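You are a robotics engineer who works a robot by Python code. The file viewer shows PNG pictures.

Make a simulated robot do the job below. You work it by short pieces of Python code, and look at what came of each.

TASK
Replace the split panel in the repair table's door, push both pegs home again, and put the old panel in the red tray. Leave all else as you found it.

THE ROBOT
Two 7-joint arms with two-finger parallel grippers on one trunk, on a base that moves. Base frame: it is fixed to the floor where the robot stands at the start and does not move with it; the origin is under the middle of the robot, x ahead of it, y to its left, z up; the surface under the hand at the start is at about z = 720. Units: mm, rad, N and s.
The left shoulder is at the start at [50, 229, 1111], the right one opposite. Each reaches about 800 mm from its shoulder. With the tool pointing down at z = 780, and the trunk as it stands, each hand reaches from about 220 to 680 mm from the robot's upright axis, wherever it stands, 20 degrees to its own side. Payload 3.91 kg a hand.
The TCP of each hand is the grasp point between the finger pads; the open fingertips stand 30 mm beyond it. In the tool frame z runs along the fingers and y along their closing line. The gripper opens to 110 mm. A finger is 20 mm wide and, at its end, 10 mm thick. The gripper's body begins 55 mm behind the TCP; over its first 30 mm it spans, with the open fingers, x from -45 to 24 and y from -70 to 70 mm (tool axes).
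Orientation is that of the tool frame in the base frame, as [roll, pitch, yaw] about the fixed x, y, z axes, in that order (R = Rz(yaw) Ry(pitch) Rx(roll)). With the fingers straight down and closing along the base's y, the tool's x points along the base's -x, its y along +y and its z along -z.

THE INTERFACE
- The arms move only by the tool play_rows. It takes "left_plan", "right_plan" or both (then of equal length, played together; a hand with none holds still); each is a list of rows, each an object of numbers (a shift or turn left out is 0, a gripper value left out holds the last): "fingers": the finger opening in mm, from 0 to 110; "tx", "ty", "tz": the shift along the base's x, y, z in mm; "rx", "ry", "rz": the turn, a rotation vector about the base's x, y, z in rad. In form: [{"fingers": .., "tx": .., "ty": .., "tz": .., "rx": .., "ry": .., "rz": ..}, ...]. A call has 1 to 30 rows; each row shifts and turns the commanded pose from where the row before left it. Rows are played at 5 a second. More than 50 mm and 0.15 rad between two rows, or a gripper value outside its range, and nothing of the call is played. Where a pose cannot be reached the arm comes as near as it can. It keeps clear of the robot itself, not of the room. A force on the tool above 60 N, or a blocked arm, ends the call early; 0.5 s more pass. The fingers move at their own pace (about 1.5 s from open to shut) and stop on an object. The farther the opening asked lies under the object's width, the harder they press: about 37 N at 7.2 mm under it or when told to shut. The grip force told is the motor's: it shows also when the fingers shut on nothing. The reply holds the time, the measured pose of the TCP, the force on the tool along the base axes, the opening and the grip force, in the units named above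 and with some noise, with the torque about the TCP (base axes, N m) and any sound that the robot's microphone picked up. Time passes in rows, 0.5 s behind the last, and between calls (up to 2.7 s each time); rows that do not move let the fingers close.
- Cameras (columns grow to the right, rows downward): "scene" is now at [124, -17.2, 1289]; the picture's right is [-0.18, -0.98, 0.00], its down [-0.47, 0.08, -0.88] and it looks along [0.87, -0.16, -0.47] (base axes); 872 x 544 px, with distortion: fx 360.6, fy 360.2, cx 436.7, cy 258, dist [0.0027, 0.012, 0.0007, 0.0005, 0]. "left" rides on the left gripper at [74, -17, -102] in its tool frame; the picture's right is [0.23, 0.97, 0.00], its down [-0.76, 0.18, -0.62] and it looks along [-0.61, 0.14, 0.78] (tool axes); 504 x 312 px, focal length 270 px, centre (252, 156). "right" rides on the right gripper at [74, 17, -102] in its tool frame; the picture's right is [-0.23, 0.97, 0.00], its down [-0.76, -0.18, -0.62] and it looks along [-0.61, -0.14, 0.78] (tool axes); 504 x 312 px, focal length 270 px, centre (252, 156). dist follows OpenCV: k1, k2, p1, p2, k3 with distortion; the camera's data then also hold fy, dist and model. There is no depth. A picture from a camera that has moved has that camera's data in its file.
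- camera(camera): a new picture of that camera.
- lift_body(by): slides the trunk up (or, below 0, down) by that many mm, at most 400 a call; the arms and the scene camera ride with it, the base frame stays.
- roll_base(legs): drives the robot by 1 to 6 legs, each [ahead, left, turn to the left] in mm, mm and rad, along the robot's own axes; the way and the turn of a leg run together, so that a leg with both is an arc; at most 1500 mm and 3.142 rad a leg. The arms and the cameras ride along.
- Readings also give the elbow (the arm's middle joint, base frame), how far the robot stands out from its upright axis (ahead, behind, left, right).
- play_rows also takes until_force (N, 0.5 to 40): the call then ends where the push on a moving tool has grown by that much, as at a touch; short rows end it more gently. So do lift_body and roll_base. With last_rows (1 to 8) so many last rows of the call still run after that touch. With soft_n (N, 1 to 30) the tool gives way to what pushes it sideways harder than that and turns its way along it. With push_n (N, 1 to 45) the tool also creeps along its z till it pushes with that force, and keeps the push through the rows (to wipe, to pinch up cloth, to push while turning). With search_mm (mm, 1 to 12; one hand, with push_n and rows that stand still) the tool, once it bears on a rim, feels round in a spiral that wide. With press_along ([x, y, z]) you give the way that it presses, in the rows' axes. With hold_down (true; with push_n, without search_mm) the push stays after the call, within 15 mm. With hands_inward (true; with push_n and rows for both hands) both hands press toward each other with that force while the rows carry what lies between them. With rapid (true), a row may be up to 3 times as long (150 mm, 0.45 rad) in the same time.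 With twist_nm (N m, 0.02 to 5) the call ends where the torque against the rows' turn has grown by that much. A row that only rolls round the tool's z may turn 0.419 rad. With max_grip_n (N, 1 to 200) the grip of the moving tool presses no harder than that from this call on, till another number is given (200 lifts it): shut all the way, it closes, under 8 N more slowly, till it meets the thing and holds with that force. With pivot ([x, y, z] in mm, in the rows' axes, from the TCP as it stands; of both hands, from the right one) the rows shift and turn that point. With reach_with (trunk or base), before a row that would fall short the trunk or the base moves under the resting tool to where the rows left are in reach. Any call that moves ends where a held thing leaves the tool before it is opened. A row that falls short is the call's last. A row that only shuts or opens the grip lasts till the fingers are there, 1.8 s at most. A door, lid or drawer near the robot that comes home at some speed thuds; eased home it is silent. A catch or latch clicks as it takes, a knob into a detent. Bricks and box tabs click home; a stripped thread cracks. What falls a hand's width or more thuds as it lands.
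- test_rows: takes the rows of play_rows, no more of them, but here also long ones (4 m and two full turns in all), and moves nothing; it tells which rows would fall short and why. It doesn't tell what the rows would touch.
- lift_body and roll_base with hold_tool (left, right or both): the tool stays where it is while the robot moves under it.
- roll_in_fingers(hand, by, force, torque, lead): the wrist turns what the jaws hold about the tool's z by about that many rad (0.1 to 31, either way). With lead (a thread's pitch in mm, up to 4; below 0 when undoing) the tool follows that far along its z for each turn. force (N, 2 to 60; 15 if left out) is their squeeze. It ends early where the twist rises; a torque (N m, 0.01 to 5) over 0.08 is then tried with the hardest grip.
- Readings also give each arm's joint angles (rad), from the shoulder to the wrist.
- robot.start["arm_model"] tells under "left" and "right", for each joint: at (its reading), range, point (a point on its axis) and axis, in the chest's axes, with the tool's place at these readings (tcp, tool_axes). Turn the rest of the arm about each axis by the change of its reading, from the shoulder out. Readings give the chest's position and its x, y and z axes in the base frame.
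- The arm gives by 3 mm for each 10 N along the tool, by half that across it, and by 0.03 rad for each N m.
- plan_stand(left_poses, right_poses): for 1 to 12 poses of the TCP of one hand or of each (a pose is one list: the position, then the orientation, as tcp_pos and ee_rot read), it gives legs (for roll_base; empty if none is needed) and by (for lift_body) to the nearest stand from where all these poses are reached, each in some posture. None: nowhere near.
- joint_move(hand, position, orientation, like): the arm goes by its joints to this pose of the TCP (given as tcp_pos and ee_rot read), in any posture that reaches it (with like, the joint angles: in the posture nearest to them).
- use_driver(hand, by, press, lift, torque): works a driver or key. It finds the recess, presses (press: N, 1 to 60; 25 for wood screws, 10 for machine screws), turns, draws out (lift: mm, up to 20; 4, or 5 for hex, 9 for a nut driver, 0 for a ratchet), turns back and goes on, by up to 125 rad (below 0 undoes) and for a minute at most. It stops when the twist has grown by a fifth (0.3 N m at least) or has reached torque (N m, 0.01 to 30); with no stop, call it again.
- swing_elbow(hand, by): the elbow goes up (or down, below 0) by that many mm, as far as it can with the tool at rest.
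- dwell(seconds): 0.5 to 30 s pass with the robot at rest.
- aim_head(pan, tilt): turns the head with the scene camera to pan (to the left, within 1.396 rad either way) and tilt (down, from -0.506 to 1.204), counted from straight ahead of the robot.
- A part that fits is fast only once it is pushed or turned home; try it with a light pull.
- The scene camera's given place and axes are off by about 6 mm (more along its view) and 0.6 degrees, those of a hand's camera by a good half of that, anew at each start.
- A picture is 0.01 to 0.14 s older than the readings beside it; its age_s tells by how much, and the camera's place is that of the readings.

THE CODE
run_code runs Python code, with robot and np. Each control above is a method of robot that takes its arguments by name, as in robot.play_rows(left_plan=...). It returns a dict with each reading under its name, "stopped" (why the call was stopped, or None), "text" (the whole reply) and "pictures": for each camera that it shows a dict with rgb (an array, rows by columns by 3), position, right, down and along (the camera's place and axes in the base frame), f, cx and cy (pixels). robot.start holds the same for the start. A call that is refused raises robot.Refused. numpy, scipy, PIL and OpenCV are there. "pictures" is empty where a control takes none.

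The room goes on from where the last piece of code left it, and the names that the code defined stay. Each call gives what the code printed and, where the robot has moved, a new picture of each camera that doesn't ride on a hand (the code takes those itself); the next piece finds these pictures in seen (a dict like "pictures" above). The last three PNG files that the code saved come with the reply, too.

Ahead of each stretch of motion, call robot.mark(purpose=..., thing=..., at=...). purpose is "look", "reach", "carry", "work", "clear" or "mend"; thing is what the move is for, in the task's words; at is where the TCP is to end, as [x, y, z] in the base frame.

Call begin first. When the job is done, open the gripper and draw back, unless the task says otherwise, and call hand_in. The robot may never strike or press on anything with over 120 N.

Request:
begin()

```text
The code runs in /workdir/runs/start0.
time: 0.0
left_tcp_pos: [484.8, 122.7, 1129.3]
left_ee_rot: [-3.14, -0.001, -3.141]
left_force: [0.0, 0.2, -0.6]
left_ft_torque: [0.0, 0.0, 0.02]
left_opening: 110.0
left_grip_force: 0.1
left_joint angles: [1.887, 0.452, -1.367, 1.389, -1.337, 1.95, -2.129]
left_elbow: [319.6, 345.7, 1202.1]
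right_tcp_pos: [362.1, -315.5, 1094.1]
right_ee_rot: [3.14, 0.001, 3.14]
right_force: [-0.2, -0.5, 0.7]
right_ft_torque: [-0.01, 0.01, -0.07]
right_opening: 110.0
right_grip_force: 0.0
right_joint angles: [-0.274, 2.145, 0.574, 1.981, -0.972, 1.557, -2.491]
right_elbow: [115.1, -483.3, 1277.9]
trunk travel left (down, up): [-331.0, 172.0]
robot x, y, heading: [-3.4, 0.5, -0.0]
stands out: [532.0, 295.0, 415.0, 558.0]
chest position: [0.8, 1.0, 1110.2]
chest axes: [[1.0, 0.0, 0.0], [0.0, 1.0, 0.0], [0.0, 0.0, 1.0]]
head pan, tilt: [-0.18, 0.492]
at 0 s; pictures: scene
```

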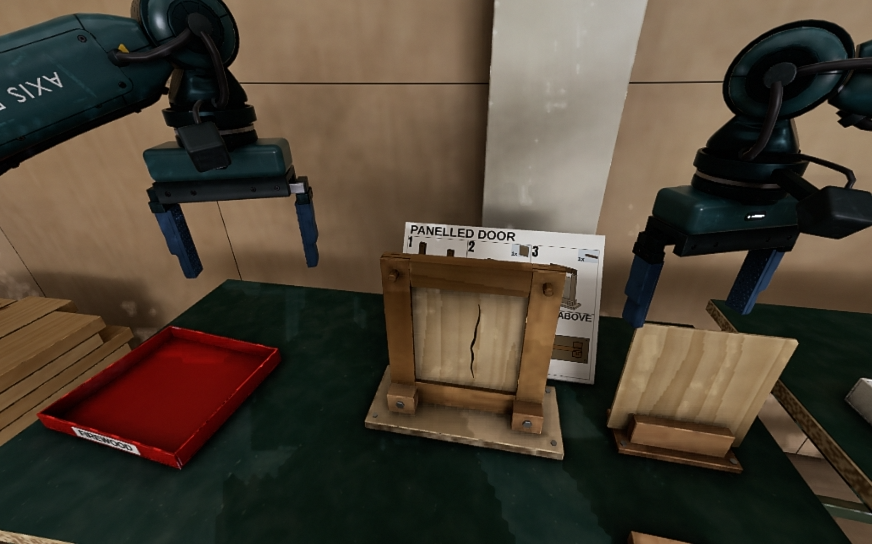

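```python
from PIL import Image
import json
print(robot.start.keys())
print(robot.start['arm_model'])
def save(p,name,scale=1,crop=None):
    im=Image.fromarray(p['rgb'])
    if crop: im=im.crop(crop)
    if scale!=1: im=im.resize((int(im.width*scale),int(im.height*scale)),Image.LANCZOS)
    im.save(name)
S0=robot.camera(camera='scene')['pictures']['scene']
L0=robot.camera(camera='left')['pictures']['left']
R0=robot.camera(camera='right')['pictures']['right']
for p in (S0,L0,R0): print({k:v for k,v in p.items() if k!='rgb'})
save(S0,'s.png',4,(340,200,640,480)); save(L0,'l.png',2); save(R0,'r.png',2)
```

```text
dict_keys(['stopped', 'text', 'time', 'left_tcp_pos', 'left_ee_rot', 'left_force', 'left_ft_torque', 'left_opening', 'left_grip_force', 'left_joint angles', 'left_elbow', 'right_tcp_pos', 'right_ee_rot', 'right_force', 'right_ft_torque', 'right_opening', 'right_grip_force', 'right_joint angles', 'right_elbow', 'trunk travel left (down, up)', 'robot x, y, heading', 'stands out', 'chest position', 'chest axes', 'head pan, tilt', 'pictures', 'arm_model'])
{'left': {'at': [1.88688, 0.45221, -1.36747, 1.38911, -1.33605, 1.94971, -2.12948], 'range': [[-1.15192, 2.96706], [-0.40143, 2.56563], [-2.56563, 2.56563], [0.03491, 2.51327], [-2.86234, 2.86234], [-2.00713, 2.00713], [-3.00197, 3.00197]], 'point': [[50.0, 164.6, 0.0], [50.0, 229.0, 0.0], [129.5, 269.6, 26.0], [321.9, 346.8, 93.2], [384.8, 283.0, 133.0], [485.3, 122.4, 208.6], [485.3, 122.3, 153.6]], 'axis': [[0.0, -1.0, 0.0], [-0.3108, 0.0, 0.9505], [-0.8549, -0.4369, -0.2796], [0.3883, -0.1817, -0.9034], [-0.4927, 0.7875, -0.3702], [0.8477, 0.5305, 0.0002], [-0.0003, 0.0001, 1.0]], 'slides': [False, False, False, False, False, False, False], 'tcp': [485.4, 122.3, 18.6], 'tool_axes': [[-1.0, -0.0004, -0.0003], [-0.0004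, 1.0, -0.0001], [0.0003, -0.0001, -1.0]]}, 'right': {'at': [-0.27314, 2.14414, 0.57352, 1.98112, -0.97232, 1.55666, -2.49058], 'range': [[-1.15192, 2.96706], [-0.40143, 2.56563], [-2.56563, 2.56563], [0.03491, 2.51327], [-2.86234, 2.86234], [-2.00713, 2.00713], [-3.00197, 3.00197]], 'point': [[50.0, -164.6, 0.0], [50.0, -229.0, 0.0], [63.6, -307.1, 48.6], [114.0, -483.5, 166.2], [200.6, -438.5, 176.1], [363.0, -315.1, 173.3], [363.0, -315.1, 118.3]], 'axis': [[0.0, -1.0, 0.0], [-0.9629, 0.0, 0.2698], [0.1464, -0.8401, 0.5224], [-0.332, 0.4557, 0.8259], [0.7961, 0.605, -0.0139], [-0.6051, 0.7961, -0.0005], [0.0005, -0.0002, -1.0]], 'slides': [False, False, False, False, False, False, False], 'tcp': [363.1, -315.1, -16.7], 'tool_axes': [[-1.0, 0.0011, -0.0005], [0.0011, 1.0, -0.0002], [0.0005, -0.0002, -1.0]]}}
{'position': array([ 124. ,  -17.2, 1289. ]), 'right': array([-0.1789, -0.9839,  0.    ]), 'down': array([-0.4653,  0.0846, -0.8811]), 'along': array([ 0.8669, -0.1576, -0.473 ]), 'f': 360.6, 'cx': 436.7, 'cy': 258.0, 'fy': 360.2, 'dist': array([0.0027, 0.012 , 0.0007, 0.0005, 0.    ]), 'model': 'radial', 'age_s': 0.033}
{'position': array([ 410.3,  106.3, 1230.9]), 'right': array([-2.281e-01,  9.736e-01, -8.000e-04]), 'down': array([0.7615, 0.179 , 0.6228]), 'along': array([ 0.6066,  0.1415, -0.7823]), 'f': 270.2, 'cx': 252.0, 'cy': 156.0, 'age_s': 0.028}
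{'position': array([ 288.6, -296. , 1195.3]), 'right': array([ 0.2294,  0.9733, -0.    ]), 'down': array([ 0.7609, -0.1793,  0.6236]), 'along': array([ 0.607 , -0.1431, -0.7817]), 'f': 270.2, 'cx': 252.0, 'cy': 156.0, 'age_s': 0.047}
at 0 s; pictures: s.png, l.png, r.png
```

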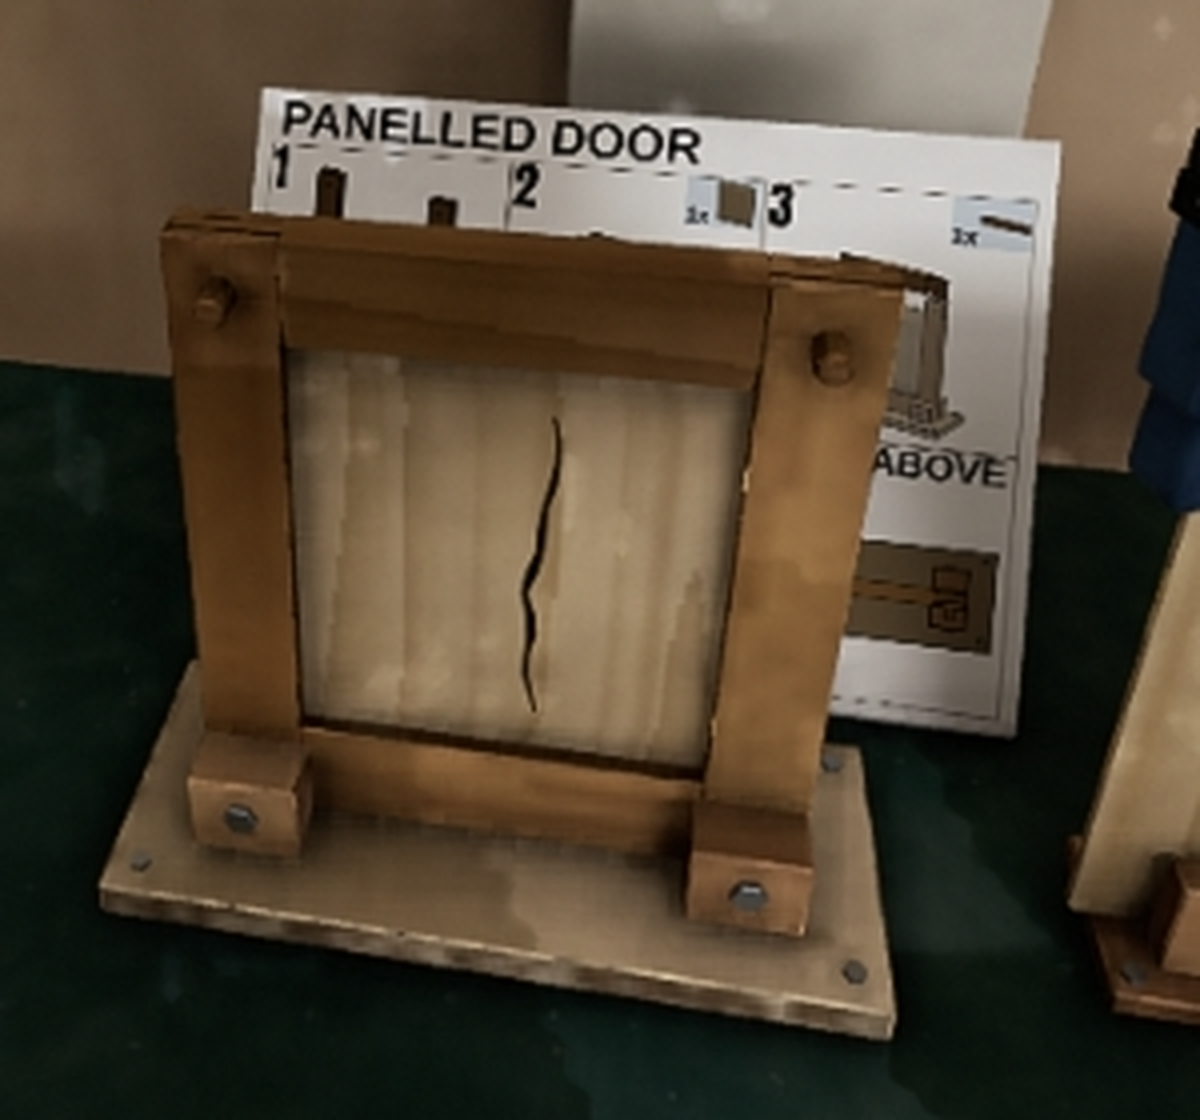

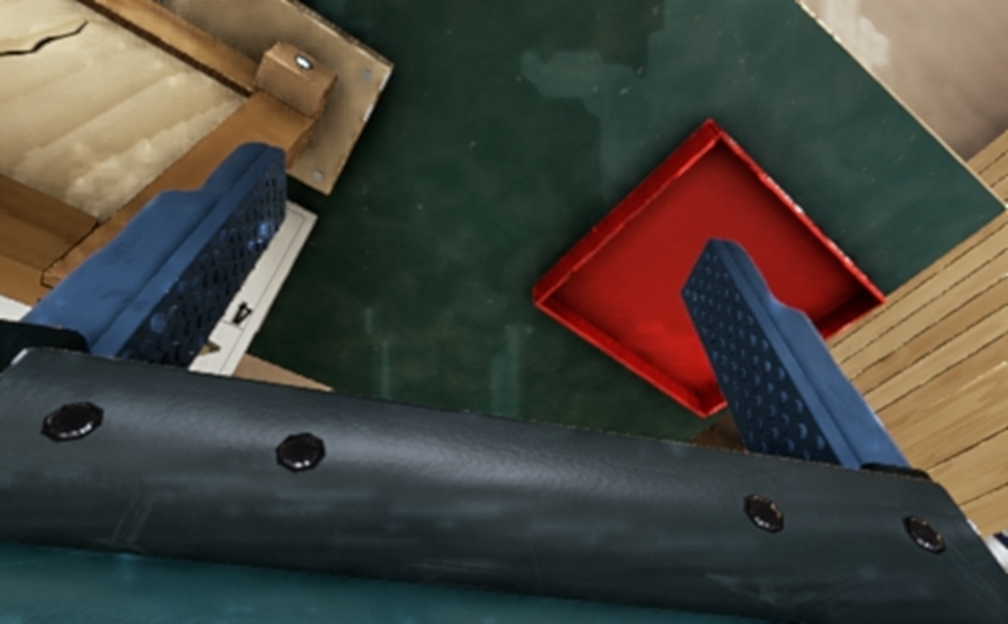

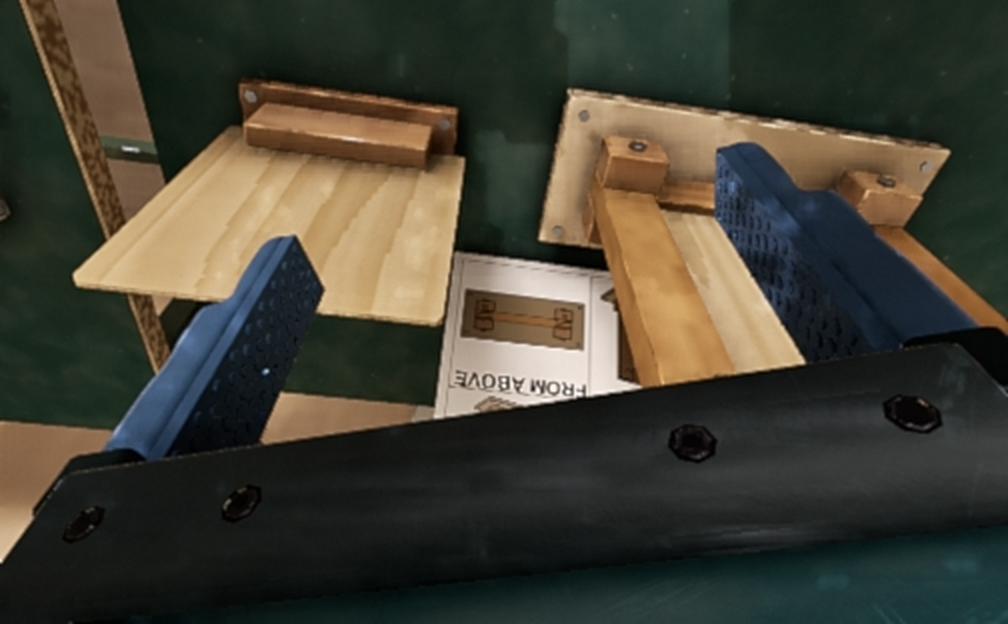

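```python
import cv2
from scipy.spatial.transform import Rotation as Rot
from scipy.optimize import least_squares
np.set_printoptions(precision=3,suppress=True,linewidth=150)
def ray(p,u,v):
    fx=p['f']; fy=p.get('fy',fx)
    if 'dist' in p:
        K=np.array([[fx,0,p['cx']],[0,fy,p['cy']],[0,0,1]])
        x,y=cv2.undistortPoints(np.array([[[u,v]]],float),K,np.array(p['dist'],float))[0,0]
    else: x,y=(u-p['cx'])/fx,(v-p['cy'])/fy
    d=x*np.array(p['right'])+y*np.array(p['down'])+np.array(p['along'])
    return np.array(p['position'],float),d/np.linalg.norm(d)
def proj(p,X):
    X=np.atleast_2d(np.array(X,float))-p['position']
    z=X@p['along']; x=X@p['right']/z; y=X@p['down']/z
    if 'dist' in p:
        k1,k2,p1,p2,k3=p['dist']; r=x*x+y*y; s=1+k1*r+k2*r*r+k3*r**3
        x,y=x*s+2*p1*x*y+p2*(r+2*x*x), y*s+p1*(r+2*y*y)+2*p2*x*y
    return np.stack([p['f']*x+p['cx'],p.get('fy',p['f'])*y+p['cy']],1).squeeze()
def onz(p,u,v,z):
    o,d=ray(p,u,v); return o+d*(z-o[2])/d[2]
def onplane(p,u,v,P,n):
    o,d=ray(p,u,v); return o+d*np.dot(np.array(P)-o,n)/np.dot(d,n)
def tri(obs):
    A=np.zeros((3,3)); b=np.zeros(3)
    for p,u,v in obs:
        o,d=ray(p,u,v); M=np.eye(3)-np.outer(d,d); A+=M; b+=M@o
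    X=np.linalg.solve(A,b)
    return X,[np.round(proj(p,X)-[u,v],1) for p,u,v in obs]
robot.mark(purpose='look',thing='the repair table',at=[362,-315,1094])
r=robot.aim_head(pan=-0.25,tilt=0.80)
print(r['text'])
S1=robot.camera(camera='scene')['pictures']['scene']
save(S1,'s.png',2)
```

```text
time: 1.2
left_tcp_pos: [484.8, 122.7, 1129.3]
left_ee_rot: [-3.14, -0.001, -3.141]
left_force: [0.5, -0.8, -0.1]
left_ft_torque: [0.01, 0.02, -0.02]
left_opening: 110.0
left_grip_force: 0.1
left_joint angles: [1.887, 0.452, -1.367, 1.389, -1.335, 1.95, -2.129]
left_elbow: [319.6, 345.7, 1202.1]
right_tcp_pos: [362.1, -315.5, 1094.1]
right_ee_rot: [3.14, 0.001, 3.14]
right_force: [0.0, 0.6, 0.5]
right_ft_torque: [0.0, -0.01, -0.01]
right_opening: 110.0
right_grip_force: 0.0
right_joint angles: [-0.274, 2.145, 0.574, 1.981, -0.972, 1.557, -2.491]
right_elbow: [115.1, -483.3, 1277.9]
trunk travel left (down, up): [-331.0, 172.0]
robot x, y, heading: [-3.4, 0.5, -0.0]
stands out: [532.0, 295.0, 415.0, 558.0]
chest position: [0.8, 1.0, 1110.2]
chest axes: [[1.0, 0.0, 0.0], [0.0, 1.0, 0.0], [0.0, 0.0, 1.0]]
head pan, tilt: [-0.25, 0.798]
at 1 s; pictures: scene, s.png
```

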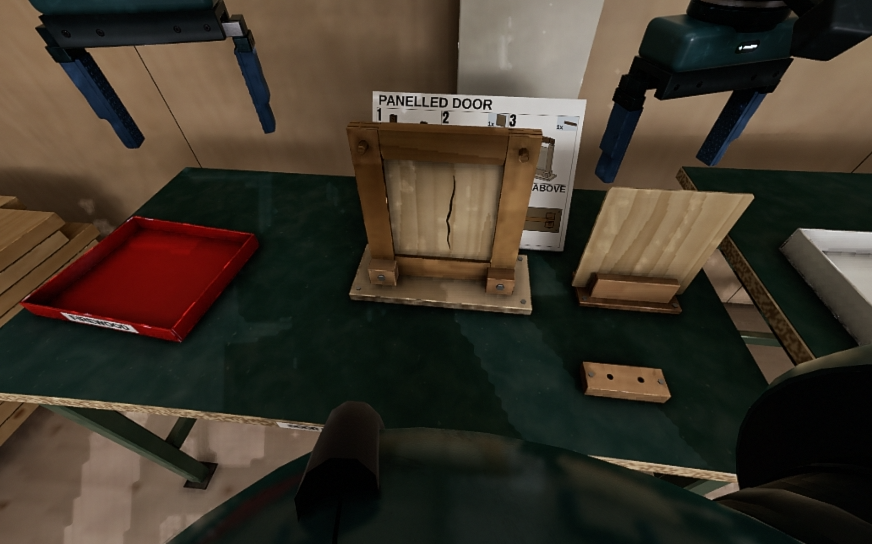

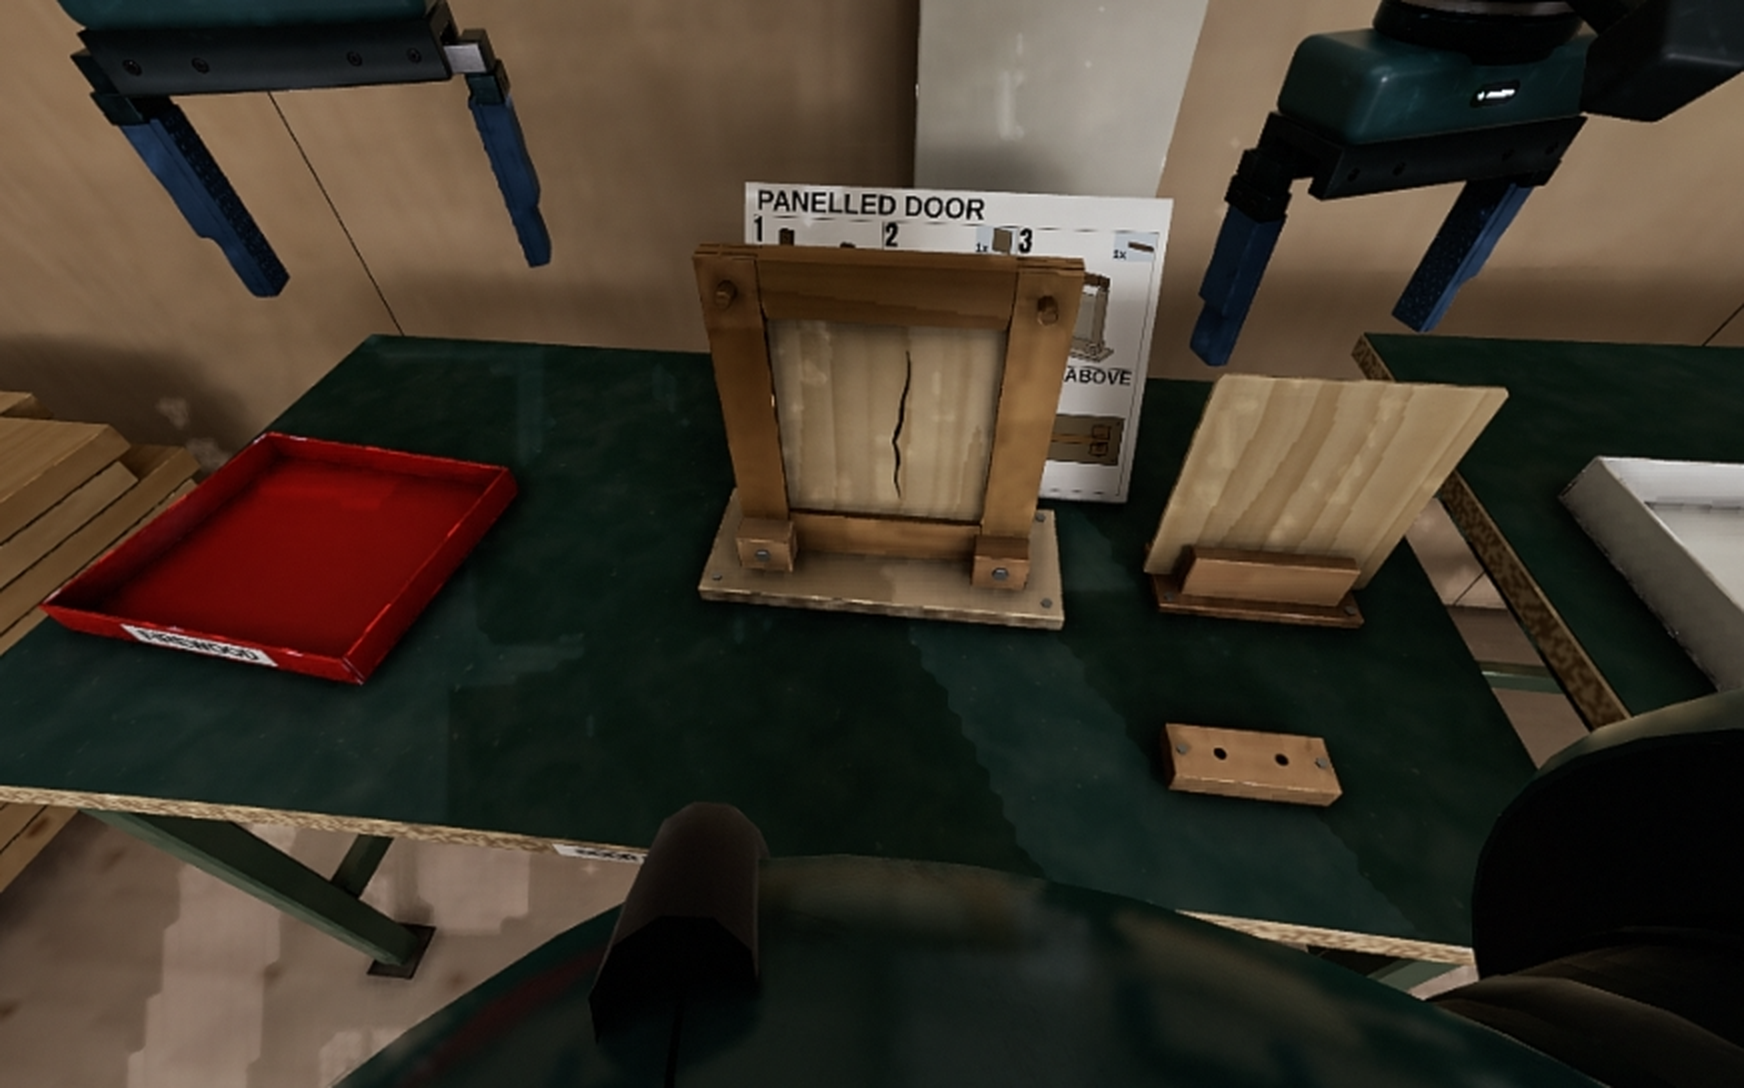

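```python
def snap(cam,n=4):
    ps=[robot.camera(camera=cam)['pictures'][cam] for i in range(n)]
    p=dict(ps[-1]); p['rgb']=np.mean([q['rgb'].astype(float) for q in ps],0).round().astype(np.uint8)
    return p
from PIL import ImageDraw
def zoom(p,name,crop,scale,pts=None,lines=None,grid=10,gamma=1.0):
    a=p['rgb']
    if gamma!=1: a=(255*(a/255.)**gamma).astype(np.uint8)
    im=Image.fromarray(a).crop(crop); im=im.resize((im.width*scale,im.height*scale),Image.BICUBIC)
    d=ImageDraw.Draw(im)
    T=lambda u,v:((u-crop[0]+.5)*scale,(v-crop[1]+.5)*scale)
    if grid:
        for u in range(-(-crop[0]//grid)*grid,crop[2],grid):
            x,_=T(u,0); d.line([(x,0),(x,8)],fill=(255,255,0)); d.text((x+2,8),str(u),fill=(255,255,0))
            for v in range(-(-crop[1]//grid)*grid,crop[3],grid):
                x,y=T(u,v); d.point([(x,y),(x+1,y),(x-1,y),(x,y+1),(x,y-1)],fill=(0,255,255))
        for v in range(-(-crop[1]//grid)*grid,crop[3],grid):
            _,y=T(0,v); d.line([(0,y),(8,y)],fill=(255,255,0)); d.text((10,y-5),str(v),fill=(255,255,0))
    if pts is not None:
        for X in pts:
            u,v=proj(p,X); x,y=T(u,v); d.ellipse([x-3,y-3,x+3,y+3],outline=(255,0,255))
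    if lines is not None:
        for A,B in lines:
            q=[T(*proj(p,np.array(A)+(np.array(B)-np.array(A))*t)) for t in np.linspace(0,1,8)]
            d.line(q,fill=(0,255,0),width=1)
    im.save(name)
S1=snap('scene',6); R0=snap('right'); L0=snap('left')
print({k:v for k,v in S1.items() if k!='rgb'})
zoom(S1,'a.png',(335,105,560,325),6,gamma=.75)
zoom(S1,'b.png',(555,175,770,415),5,gamma=.75)
zoom(S1,'c.png',(0,200,340,450),4,gamma=.75,grid=20)
```

```text
{'position': array([ 111.5,  -21. , 1261.2]), 'right': array([-0.247, -0.969,  0.   ]), 'down': array([-0.693,  0.177, -0.699]), 'along': array([ 0.677, -0.173, -0.716]), 'f': 360.6, 'cx': 436.7, 'cy': 258.0, 'fy': 360.2, 'dist': array([0.003, 0.012, 0.001, 0.001, 0.   ]), 'model': 'radial', 'age_s': 0.035}
at 1 s; pictures: a.png, b.png, c.png
```

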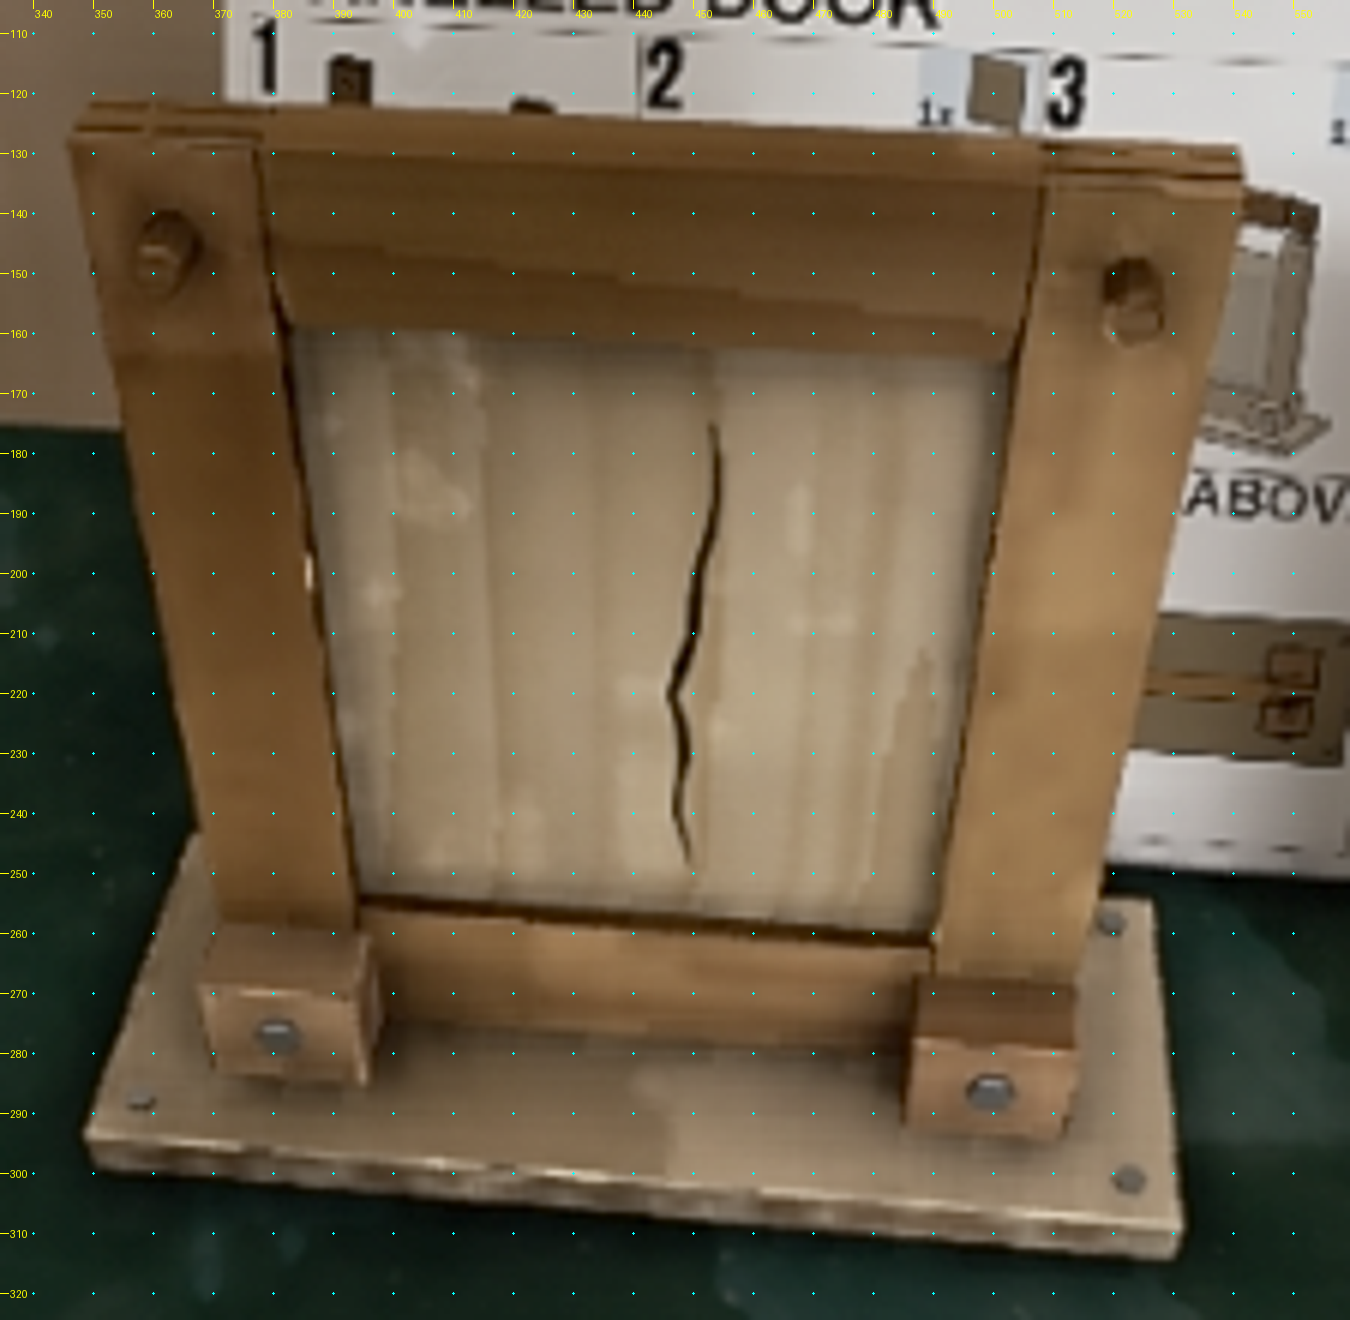

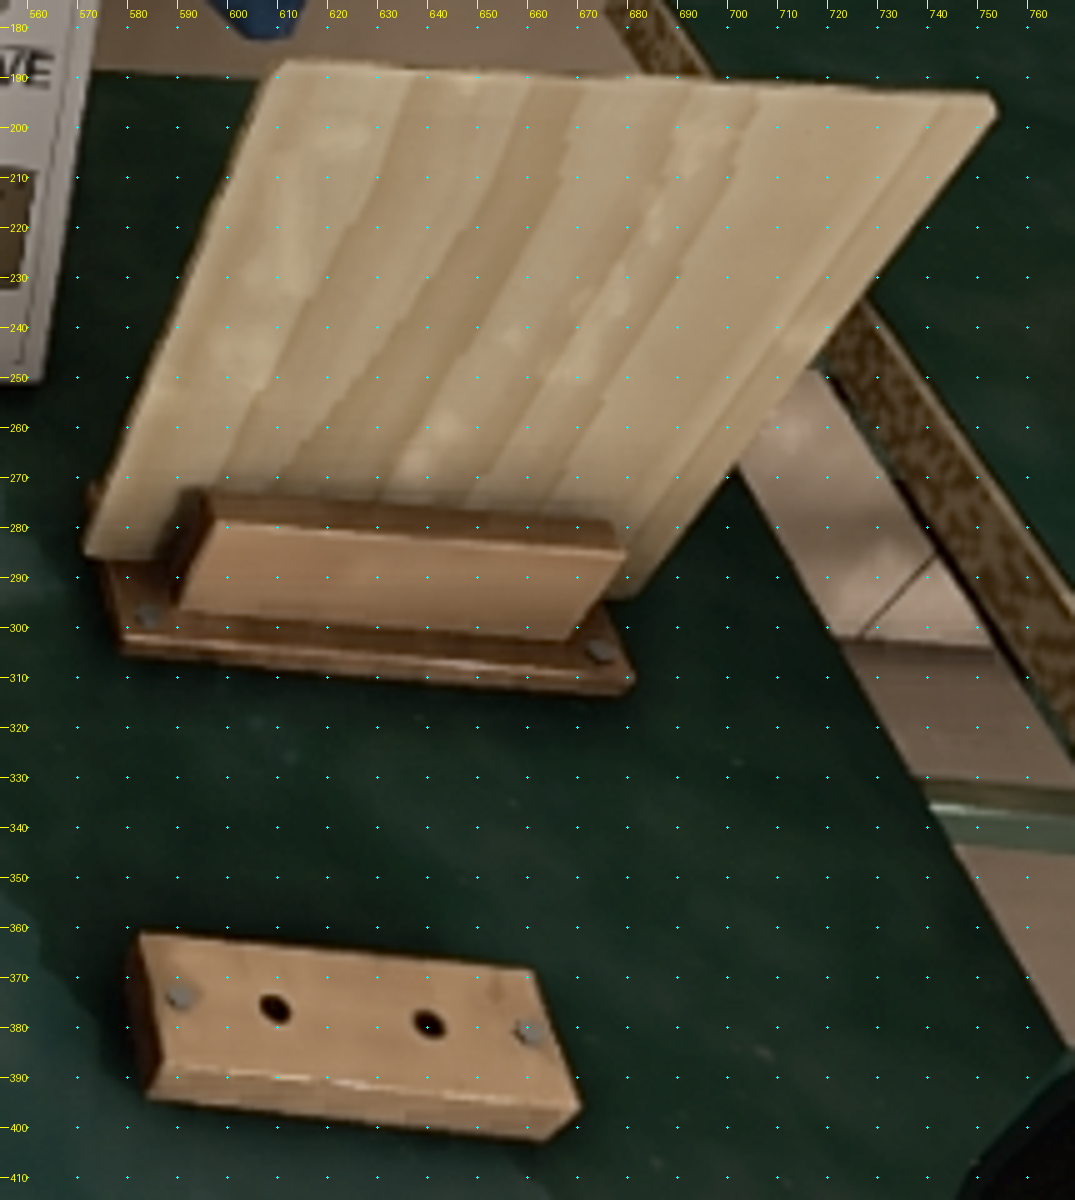

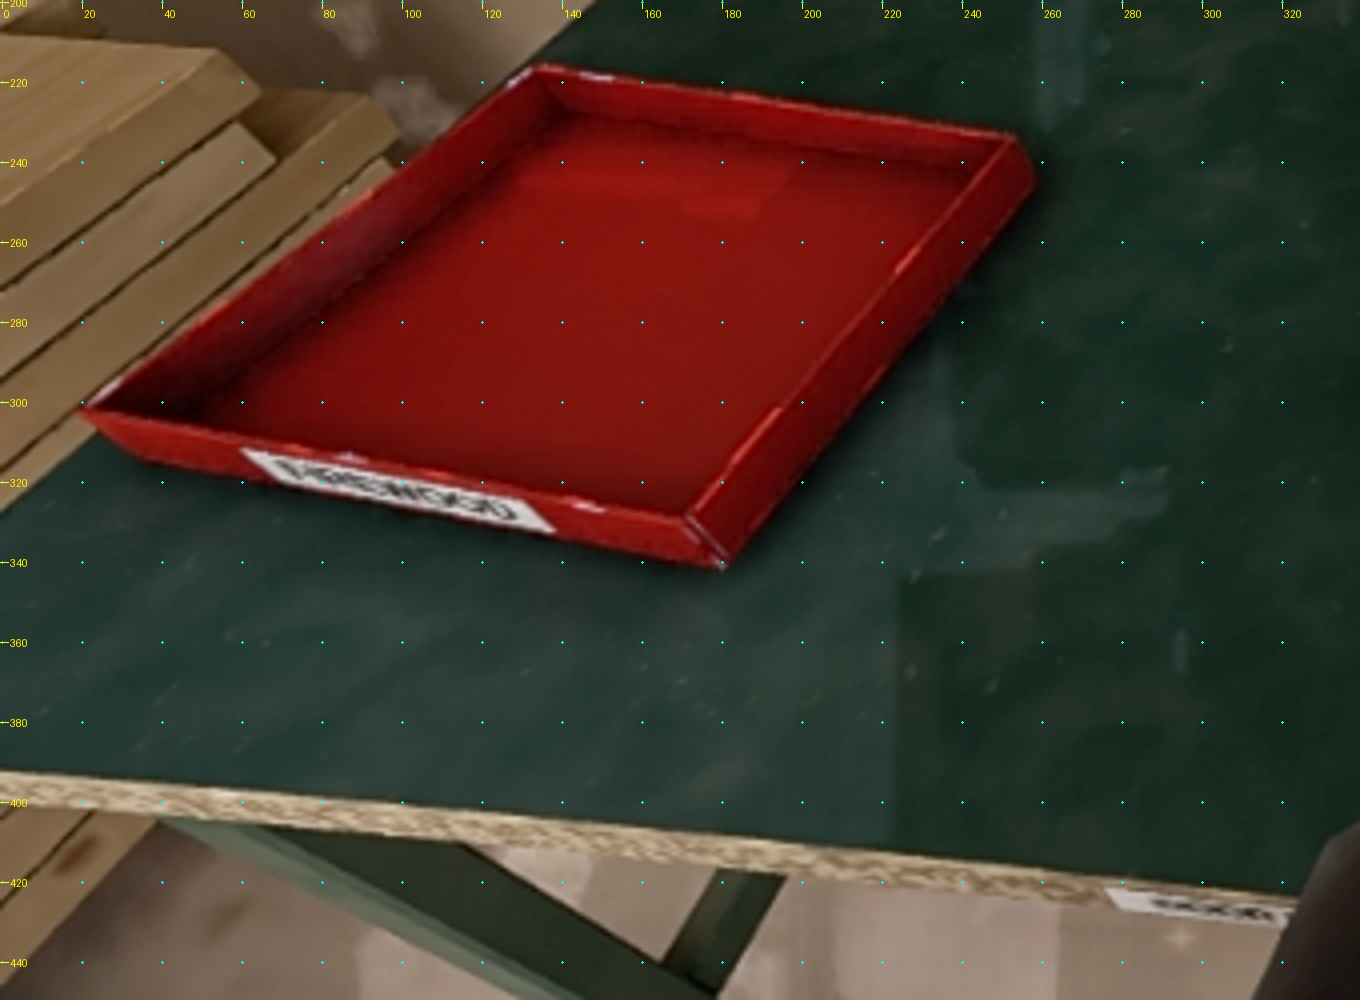

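```python
zoom(R0,'a.png',(255,30,504,210),6,gamma=.85)
zoom(R0,'b.png',(25,25,255,180),6,gamma=.85)
zoom(L0,'c.png',(0,0,220,190),6,gamma=.85)
```

```text
at 1 s; pictures: a.png, b.png, c.png
```

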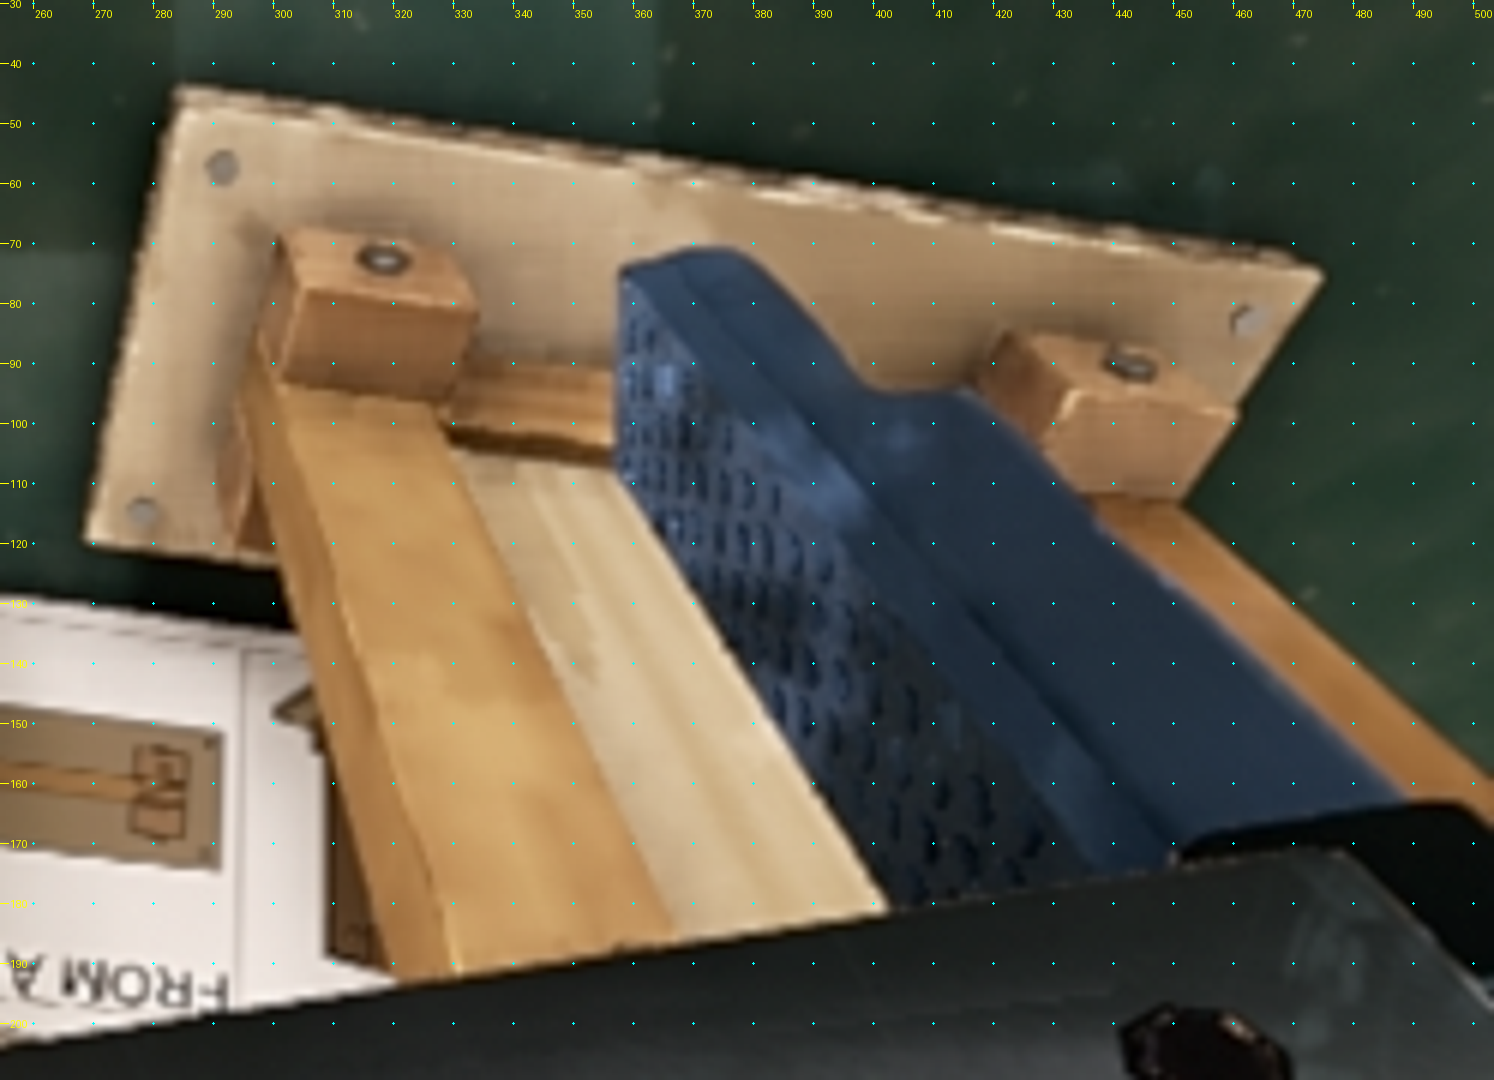

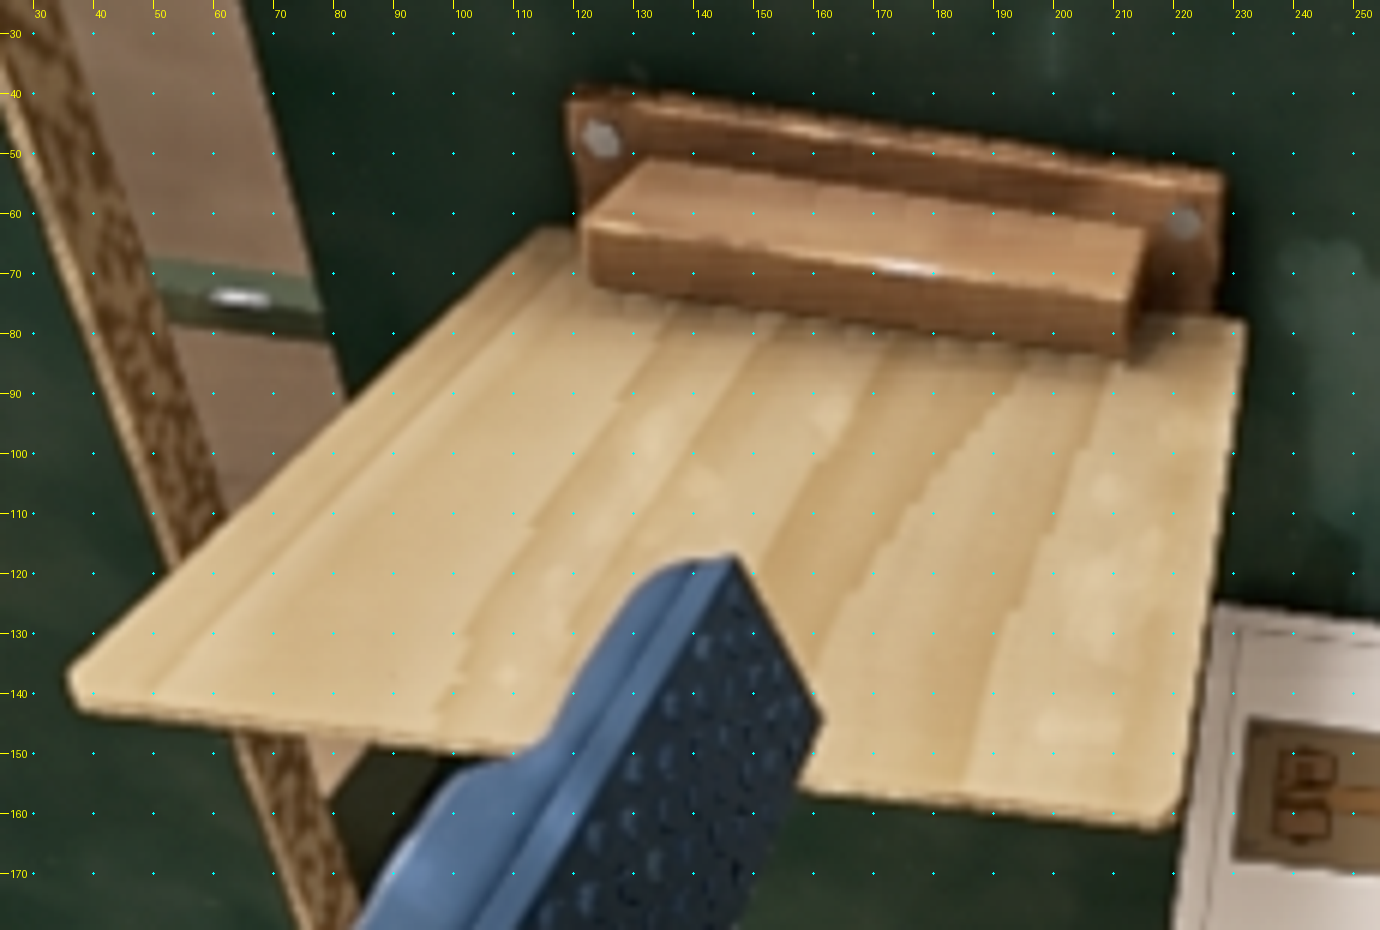

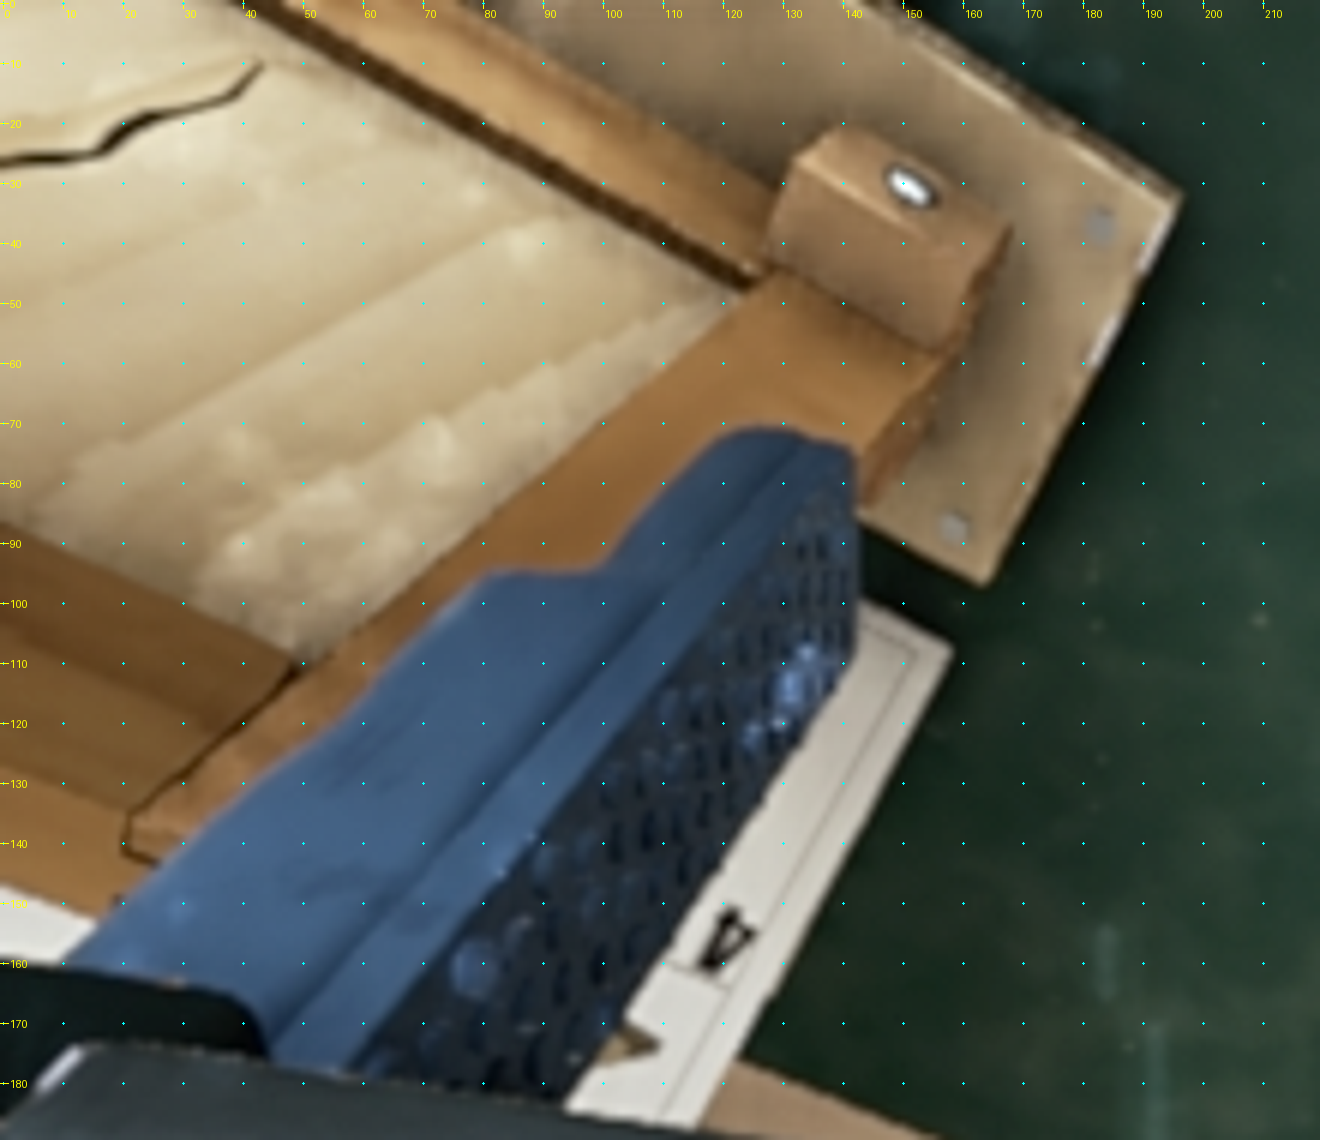

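```python
obs={
'scr_FL':[(S1,357.9,287.8),(R0,462.7,82.7),(L0,182.7,37.3)],
'scr_FR':[(S1,522.6,301.0),(R0,291.5,57.3)],
'scr_BR':[(S1,519.6,258.2),(R0,278.2,114.7)],
'bolt_L':[(S1,380.8,277.2),(R0,443,90.2),(L0,151.2,30.5)],
'bolt_R':[(S1,499.5,286.3),(R0,318.3,72.7)],
'base_FL':[(S1,348.6,293.3),(R0,475,75.3),(L0,196.6,33)],
'base_FR':[(S1,531.7,309),(R0,283.8,47.5)],
'rack_L':[(S1,584.4,297.6),(R0,221.8,61.5)],
'rack_R':[(S1,674.6,304.9),(R0,124.7,47.3)],
'np_TL':[(S1,611.5,186.5),(R0,217.5,162.5)],
'np_TR':[(S1,752,193.3),(R0,37.5,143)],
'np_TR2':[(S1,754.2,197.7),(R0,35.3,136.5)],
'np_BL':[(S1,571.5,285.4),(R0,231.8,77.7)],
'np_BR':[(S1,681,294.3),(R0,114.5,62.3)],
'crack_b':[(S1,449.3,248.5),(L0,43,10)],
'in_TL':[(S1,382,158.5),(L0,48.8,111)],
'top_L':[(S1,377.2,129.2),(L0,20.8,135.5)],
'in_BL':[(S1,394,256.3),(L0,126.5,45)],
'in_BR':[(S1,489.8,262.6),(R0,328.5,100.5)],
}
PT={}
for k,o in obs.items():
    X,e=tri(o); PT[k]=X; print(k,X,e)
for n,(u,v),z in [('trayNR_b',(180.5,341.5),720),('trayFR_b',(258.5,245),720),('trayNL_b',(35,314.5),720),('trayNR',(171,328.5),750),('trayFR',(253,233),750),('trayFL',(133.5,215.5),750),('trayNL',(18.5,302),750),('hole1',(609.5,376.2),745),('hole2',(640.3,379.4),745),('blk',(584,394),720),('blk',(663.5,402.8),720),('blkT',(587.5,387.2),745),('blkT',(671,396),745),('edge',(0,392),720),('edge',(320,424),720),('baseFRb',(530,314.5),720),('baseFLb',(350,299),720),('cardBR',(563,251),720)]:
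    print(n,onz(S1,u,v,z))
print(tri([(S1,171,328.5),(L0,356,59.5)]), tri([(S1,253,233),(L0,267.5,152)]))
```

```text
scr_FL [562.878  17.928 743.841] [array([-1.7, -0. ]), array([-0.9, -0.2]), array([-1.2, -0.2])]
scr_FR [ 450.869 -266.185  750.531] [array([1.1, 1.1]), array([1. , 1.3])]
scr_BR [ 554.141 -305.825  746.103] [array([0.9, 1.1]), array([0.8, 1.2])]
bolt_L [556.288 -27.263 767.478] [array([-1.2,  0.2]), array([-0.7,  0.2]), array([-1. , -0.4])]
bolt_R [ 476.883 -229.376  772.204] [array([0.8, 0.9]), array([0.7, 1.1])]
base_FL [553.556  37.528 741.843] [array([-2.5,  1. ]), array([-0.3, -0.8]), array([-2.9,  0.9])]
base_FR [ 433.353 -275.979  747.204] [array([1., 1.]), array([0.9, 1.2])]
rack_L [ 432.971 -379.279  746.654] [array([1.6, 1.2]), array([1.4, 1.5])]
rack_R [ 374.706 -518.434  755.   ] [array([3.4, 1.2]), array([3.2, 2. ])]
np_TL [ 478.726 -381.055  953.826] [array([1. , 1.1]), array([1. , 1.5])]
np_TR [ 400.979 -545.943  967.136] [array([5.3, 0.3]), array([6.4, 1.6])]
np_TR2 [ 394.561 -545.027  964.572] [array([5.4, 0.3]), array([6.5, 1.6])]
np_BL [ 463.814 -370.711  747.103] [array([1.6, 1.3]), array([1.4, 1.5])]
np_BR [ 392.883 -547.665  753.233] [array([3.5, 1.2]), array([3.3, 1.9])]
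crack_b [ 547.405 -155.105  818.445] [array([0., 0.]), array([-0.,  0.])]
in_TL [586.694 -61.256 988.845] [array([ 0.7, -1.2]), array([ 1.9, -1. ])]
top_L [ 585.217  -59.16  1034.21 ] [array([ 0.5, -1.1]), array([ 1.9, -1.1])]
in_BL [581.552 -58.964 788.149] [array([-0.5,  0.5]), array([-0.8,  0.3])]
in_BR [ 514.969 -221.586  797.312] [array([0.3, 0.3]), array([0.2, 0.4])]
trayNR_b [538.76  320.763 720.   ]
trayFR_b [757.539 213.785 720.   ]
trayNL_b [664.826 579.824 720.   ]
trayNR [545.84  322.669 750.   ]
trayFR [763.573 215.274 750.   ]
trayFL [890.217 476.084 750.   ]
trayNL [671.777 585.704 750.   ]
hole1 [ 293.116 -336.863  745.   ]
hole2 [ 277.492 -378.568  745.   ]
blk [ 285.877 -297.939  720.   ]
blk [ 245.184 -406.053  720.   ]
blkT [ 285.769 -295.549  745.   ]
blkT [ 244.917 -405.419  745.   ]
edge [513.282 555.522 720.   ]
edge [340.178  94.697 720.   ]
baseFRb [ 442.292 -280.406  720.   ]
baseFLb [558.964  33.727 720.   ]
cardBR [ 577.032 -418.201  720.   ]
(array([522.354, 307.34 , 777.457]), [array([-2.3,  0.5]), array([-1.8,  0. ])]) (array([771.09 , 222.445, 742.699]), [array([-2. ,  0.8]), array([-1.8,  0.3])])
at 1 s; pictures: none, as the robot has not moved
```

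```python
AM=robot.start['arm_model']
def fk(hand,q,full=False):
    m=AM[hand]; R=np.eye(3); t=np.zeros(3); pts=[]
    for i in range(7):
        a=np.array(m['axis'][i]); a=a/np.linalg.norm(a); p=np.array(m['point'][i])
        pts.append(R@p+t)
        Ri=Rot.from_rotvec(a*(q[i]-m['at'][i])).as_matrix()
        t=R@(p-Ri@p)+t; R=R@Ri
    P=R@np.array(m['tcp'])+t; O=R@np.array(m['tool_axes']).T
    return (P,O,np.array(pts)) if full else (P,O)
for h in ('left','right'):
    P,O,pts=fk(h,np.zeros(7),True); print(h,P,O,pts,sep='\n')
# finger tips in the hand cameras
def Rof(rpy): return Rot.from_euler('xyz',rpy).as_matrix()
for h,p in (('right',R0),('left',L0)):
    T=np.array(robot.start[h+'_tcp_pos']); O=Rof(robot.start[h+'_ee_rot'])
    tips=[T+O@np.array([x,y,30]) for y in (-55,55) for x in (-10,10)]
    print(h,proj(p,tips).round(1).tolist(), proj(S1,tips).round(1).tolist())
def fl(h,r=robot.start,op=110):
    T=np.array(r[h+'_tcp_pos']); O=Rof(r[h+'_ee_rot']); L=[]
    for y in (-op/2,op/2):
        c=[T+O@np.array(v) for v in ([-10,y,-30],[-10,y,30],[10,y,30],[10,y,-30])]
        L+= [(c[i],c[(i+1)%4]) for i in range(4)]
    return L
zoom(S1,'a.png',(580,40,780,200),6,lines=fl('right'),gamma=.6)
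zoom(S1,'b.png',(50,20,290,160),6,lines=fl('left'),gamma=.6)
zoom(R0,'c.png',(60,50,480,240),3,lines=fl('right'),gamma=.8,grid=20)
```

```text
left
[  49.901  228.963 -799.937]
[[-1. -0.  0.]
 [-0.  1. -0.]
 [-0. -0. -1.]]
[[  50.     164.6      0.   ]
 [  50.     229.       0.   ]
 [  49.999  228.971  -92.976]
 [  70.     228.987 -309.987]
 [  49.983  228.918 -405.956]
 [  49.895  228.896 -609.937]
 [  49.829  228.957 -664.937]]
right
[  49.969 -228.981 -799.996]
[[-1. -0. -0.]
 [-0.  1. -0.]
 [ 0. -0. -1.]]
[[  50.    -164.6      0.   ]
 [  50.    -229.       0.   ]
 [  49.979 -229.032  -92.987]
 [  69.971 -229.049 -309.982]
 [  49.954 -228.988 -406.013]
 [  49.924 -228.968 -609.996]
 [  49.938 -228.997 -664.996]]
right [[164.1, 147.7], [148.9, 119.9], [350.1, 111.3], [349.7, 77.1]] [[700.2, 157.6], [715.2, 167.7], [605.5, 172.0], [617.3, 183.2]]
left [[149.0, 111.5], [148.8, 77.5], [334.9, 147.9], [349.6, 120.2]] [[255.4, 120.7], [253.5, 129.7], [130.3, 133.0], [123.0, 143.2]]
at 1 s; pictures: a.png, b.png, c.png
```

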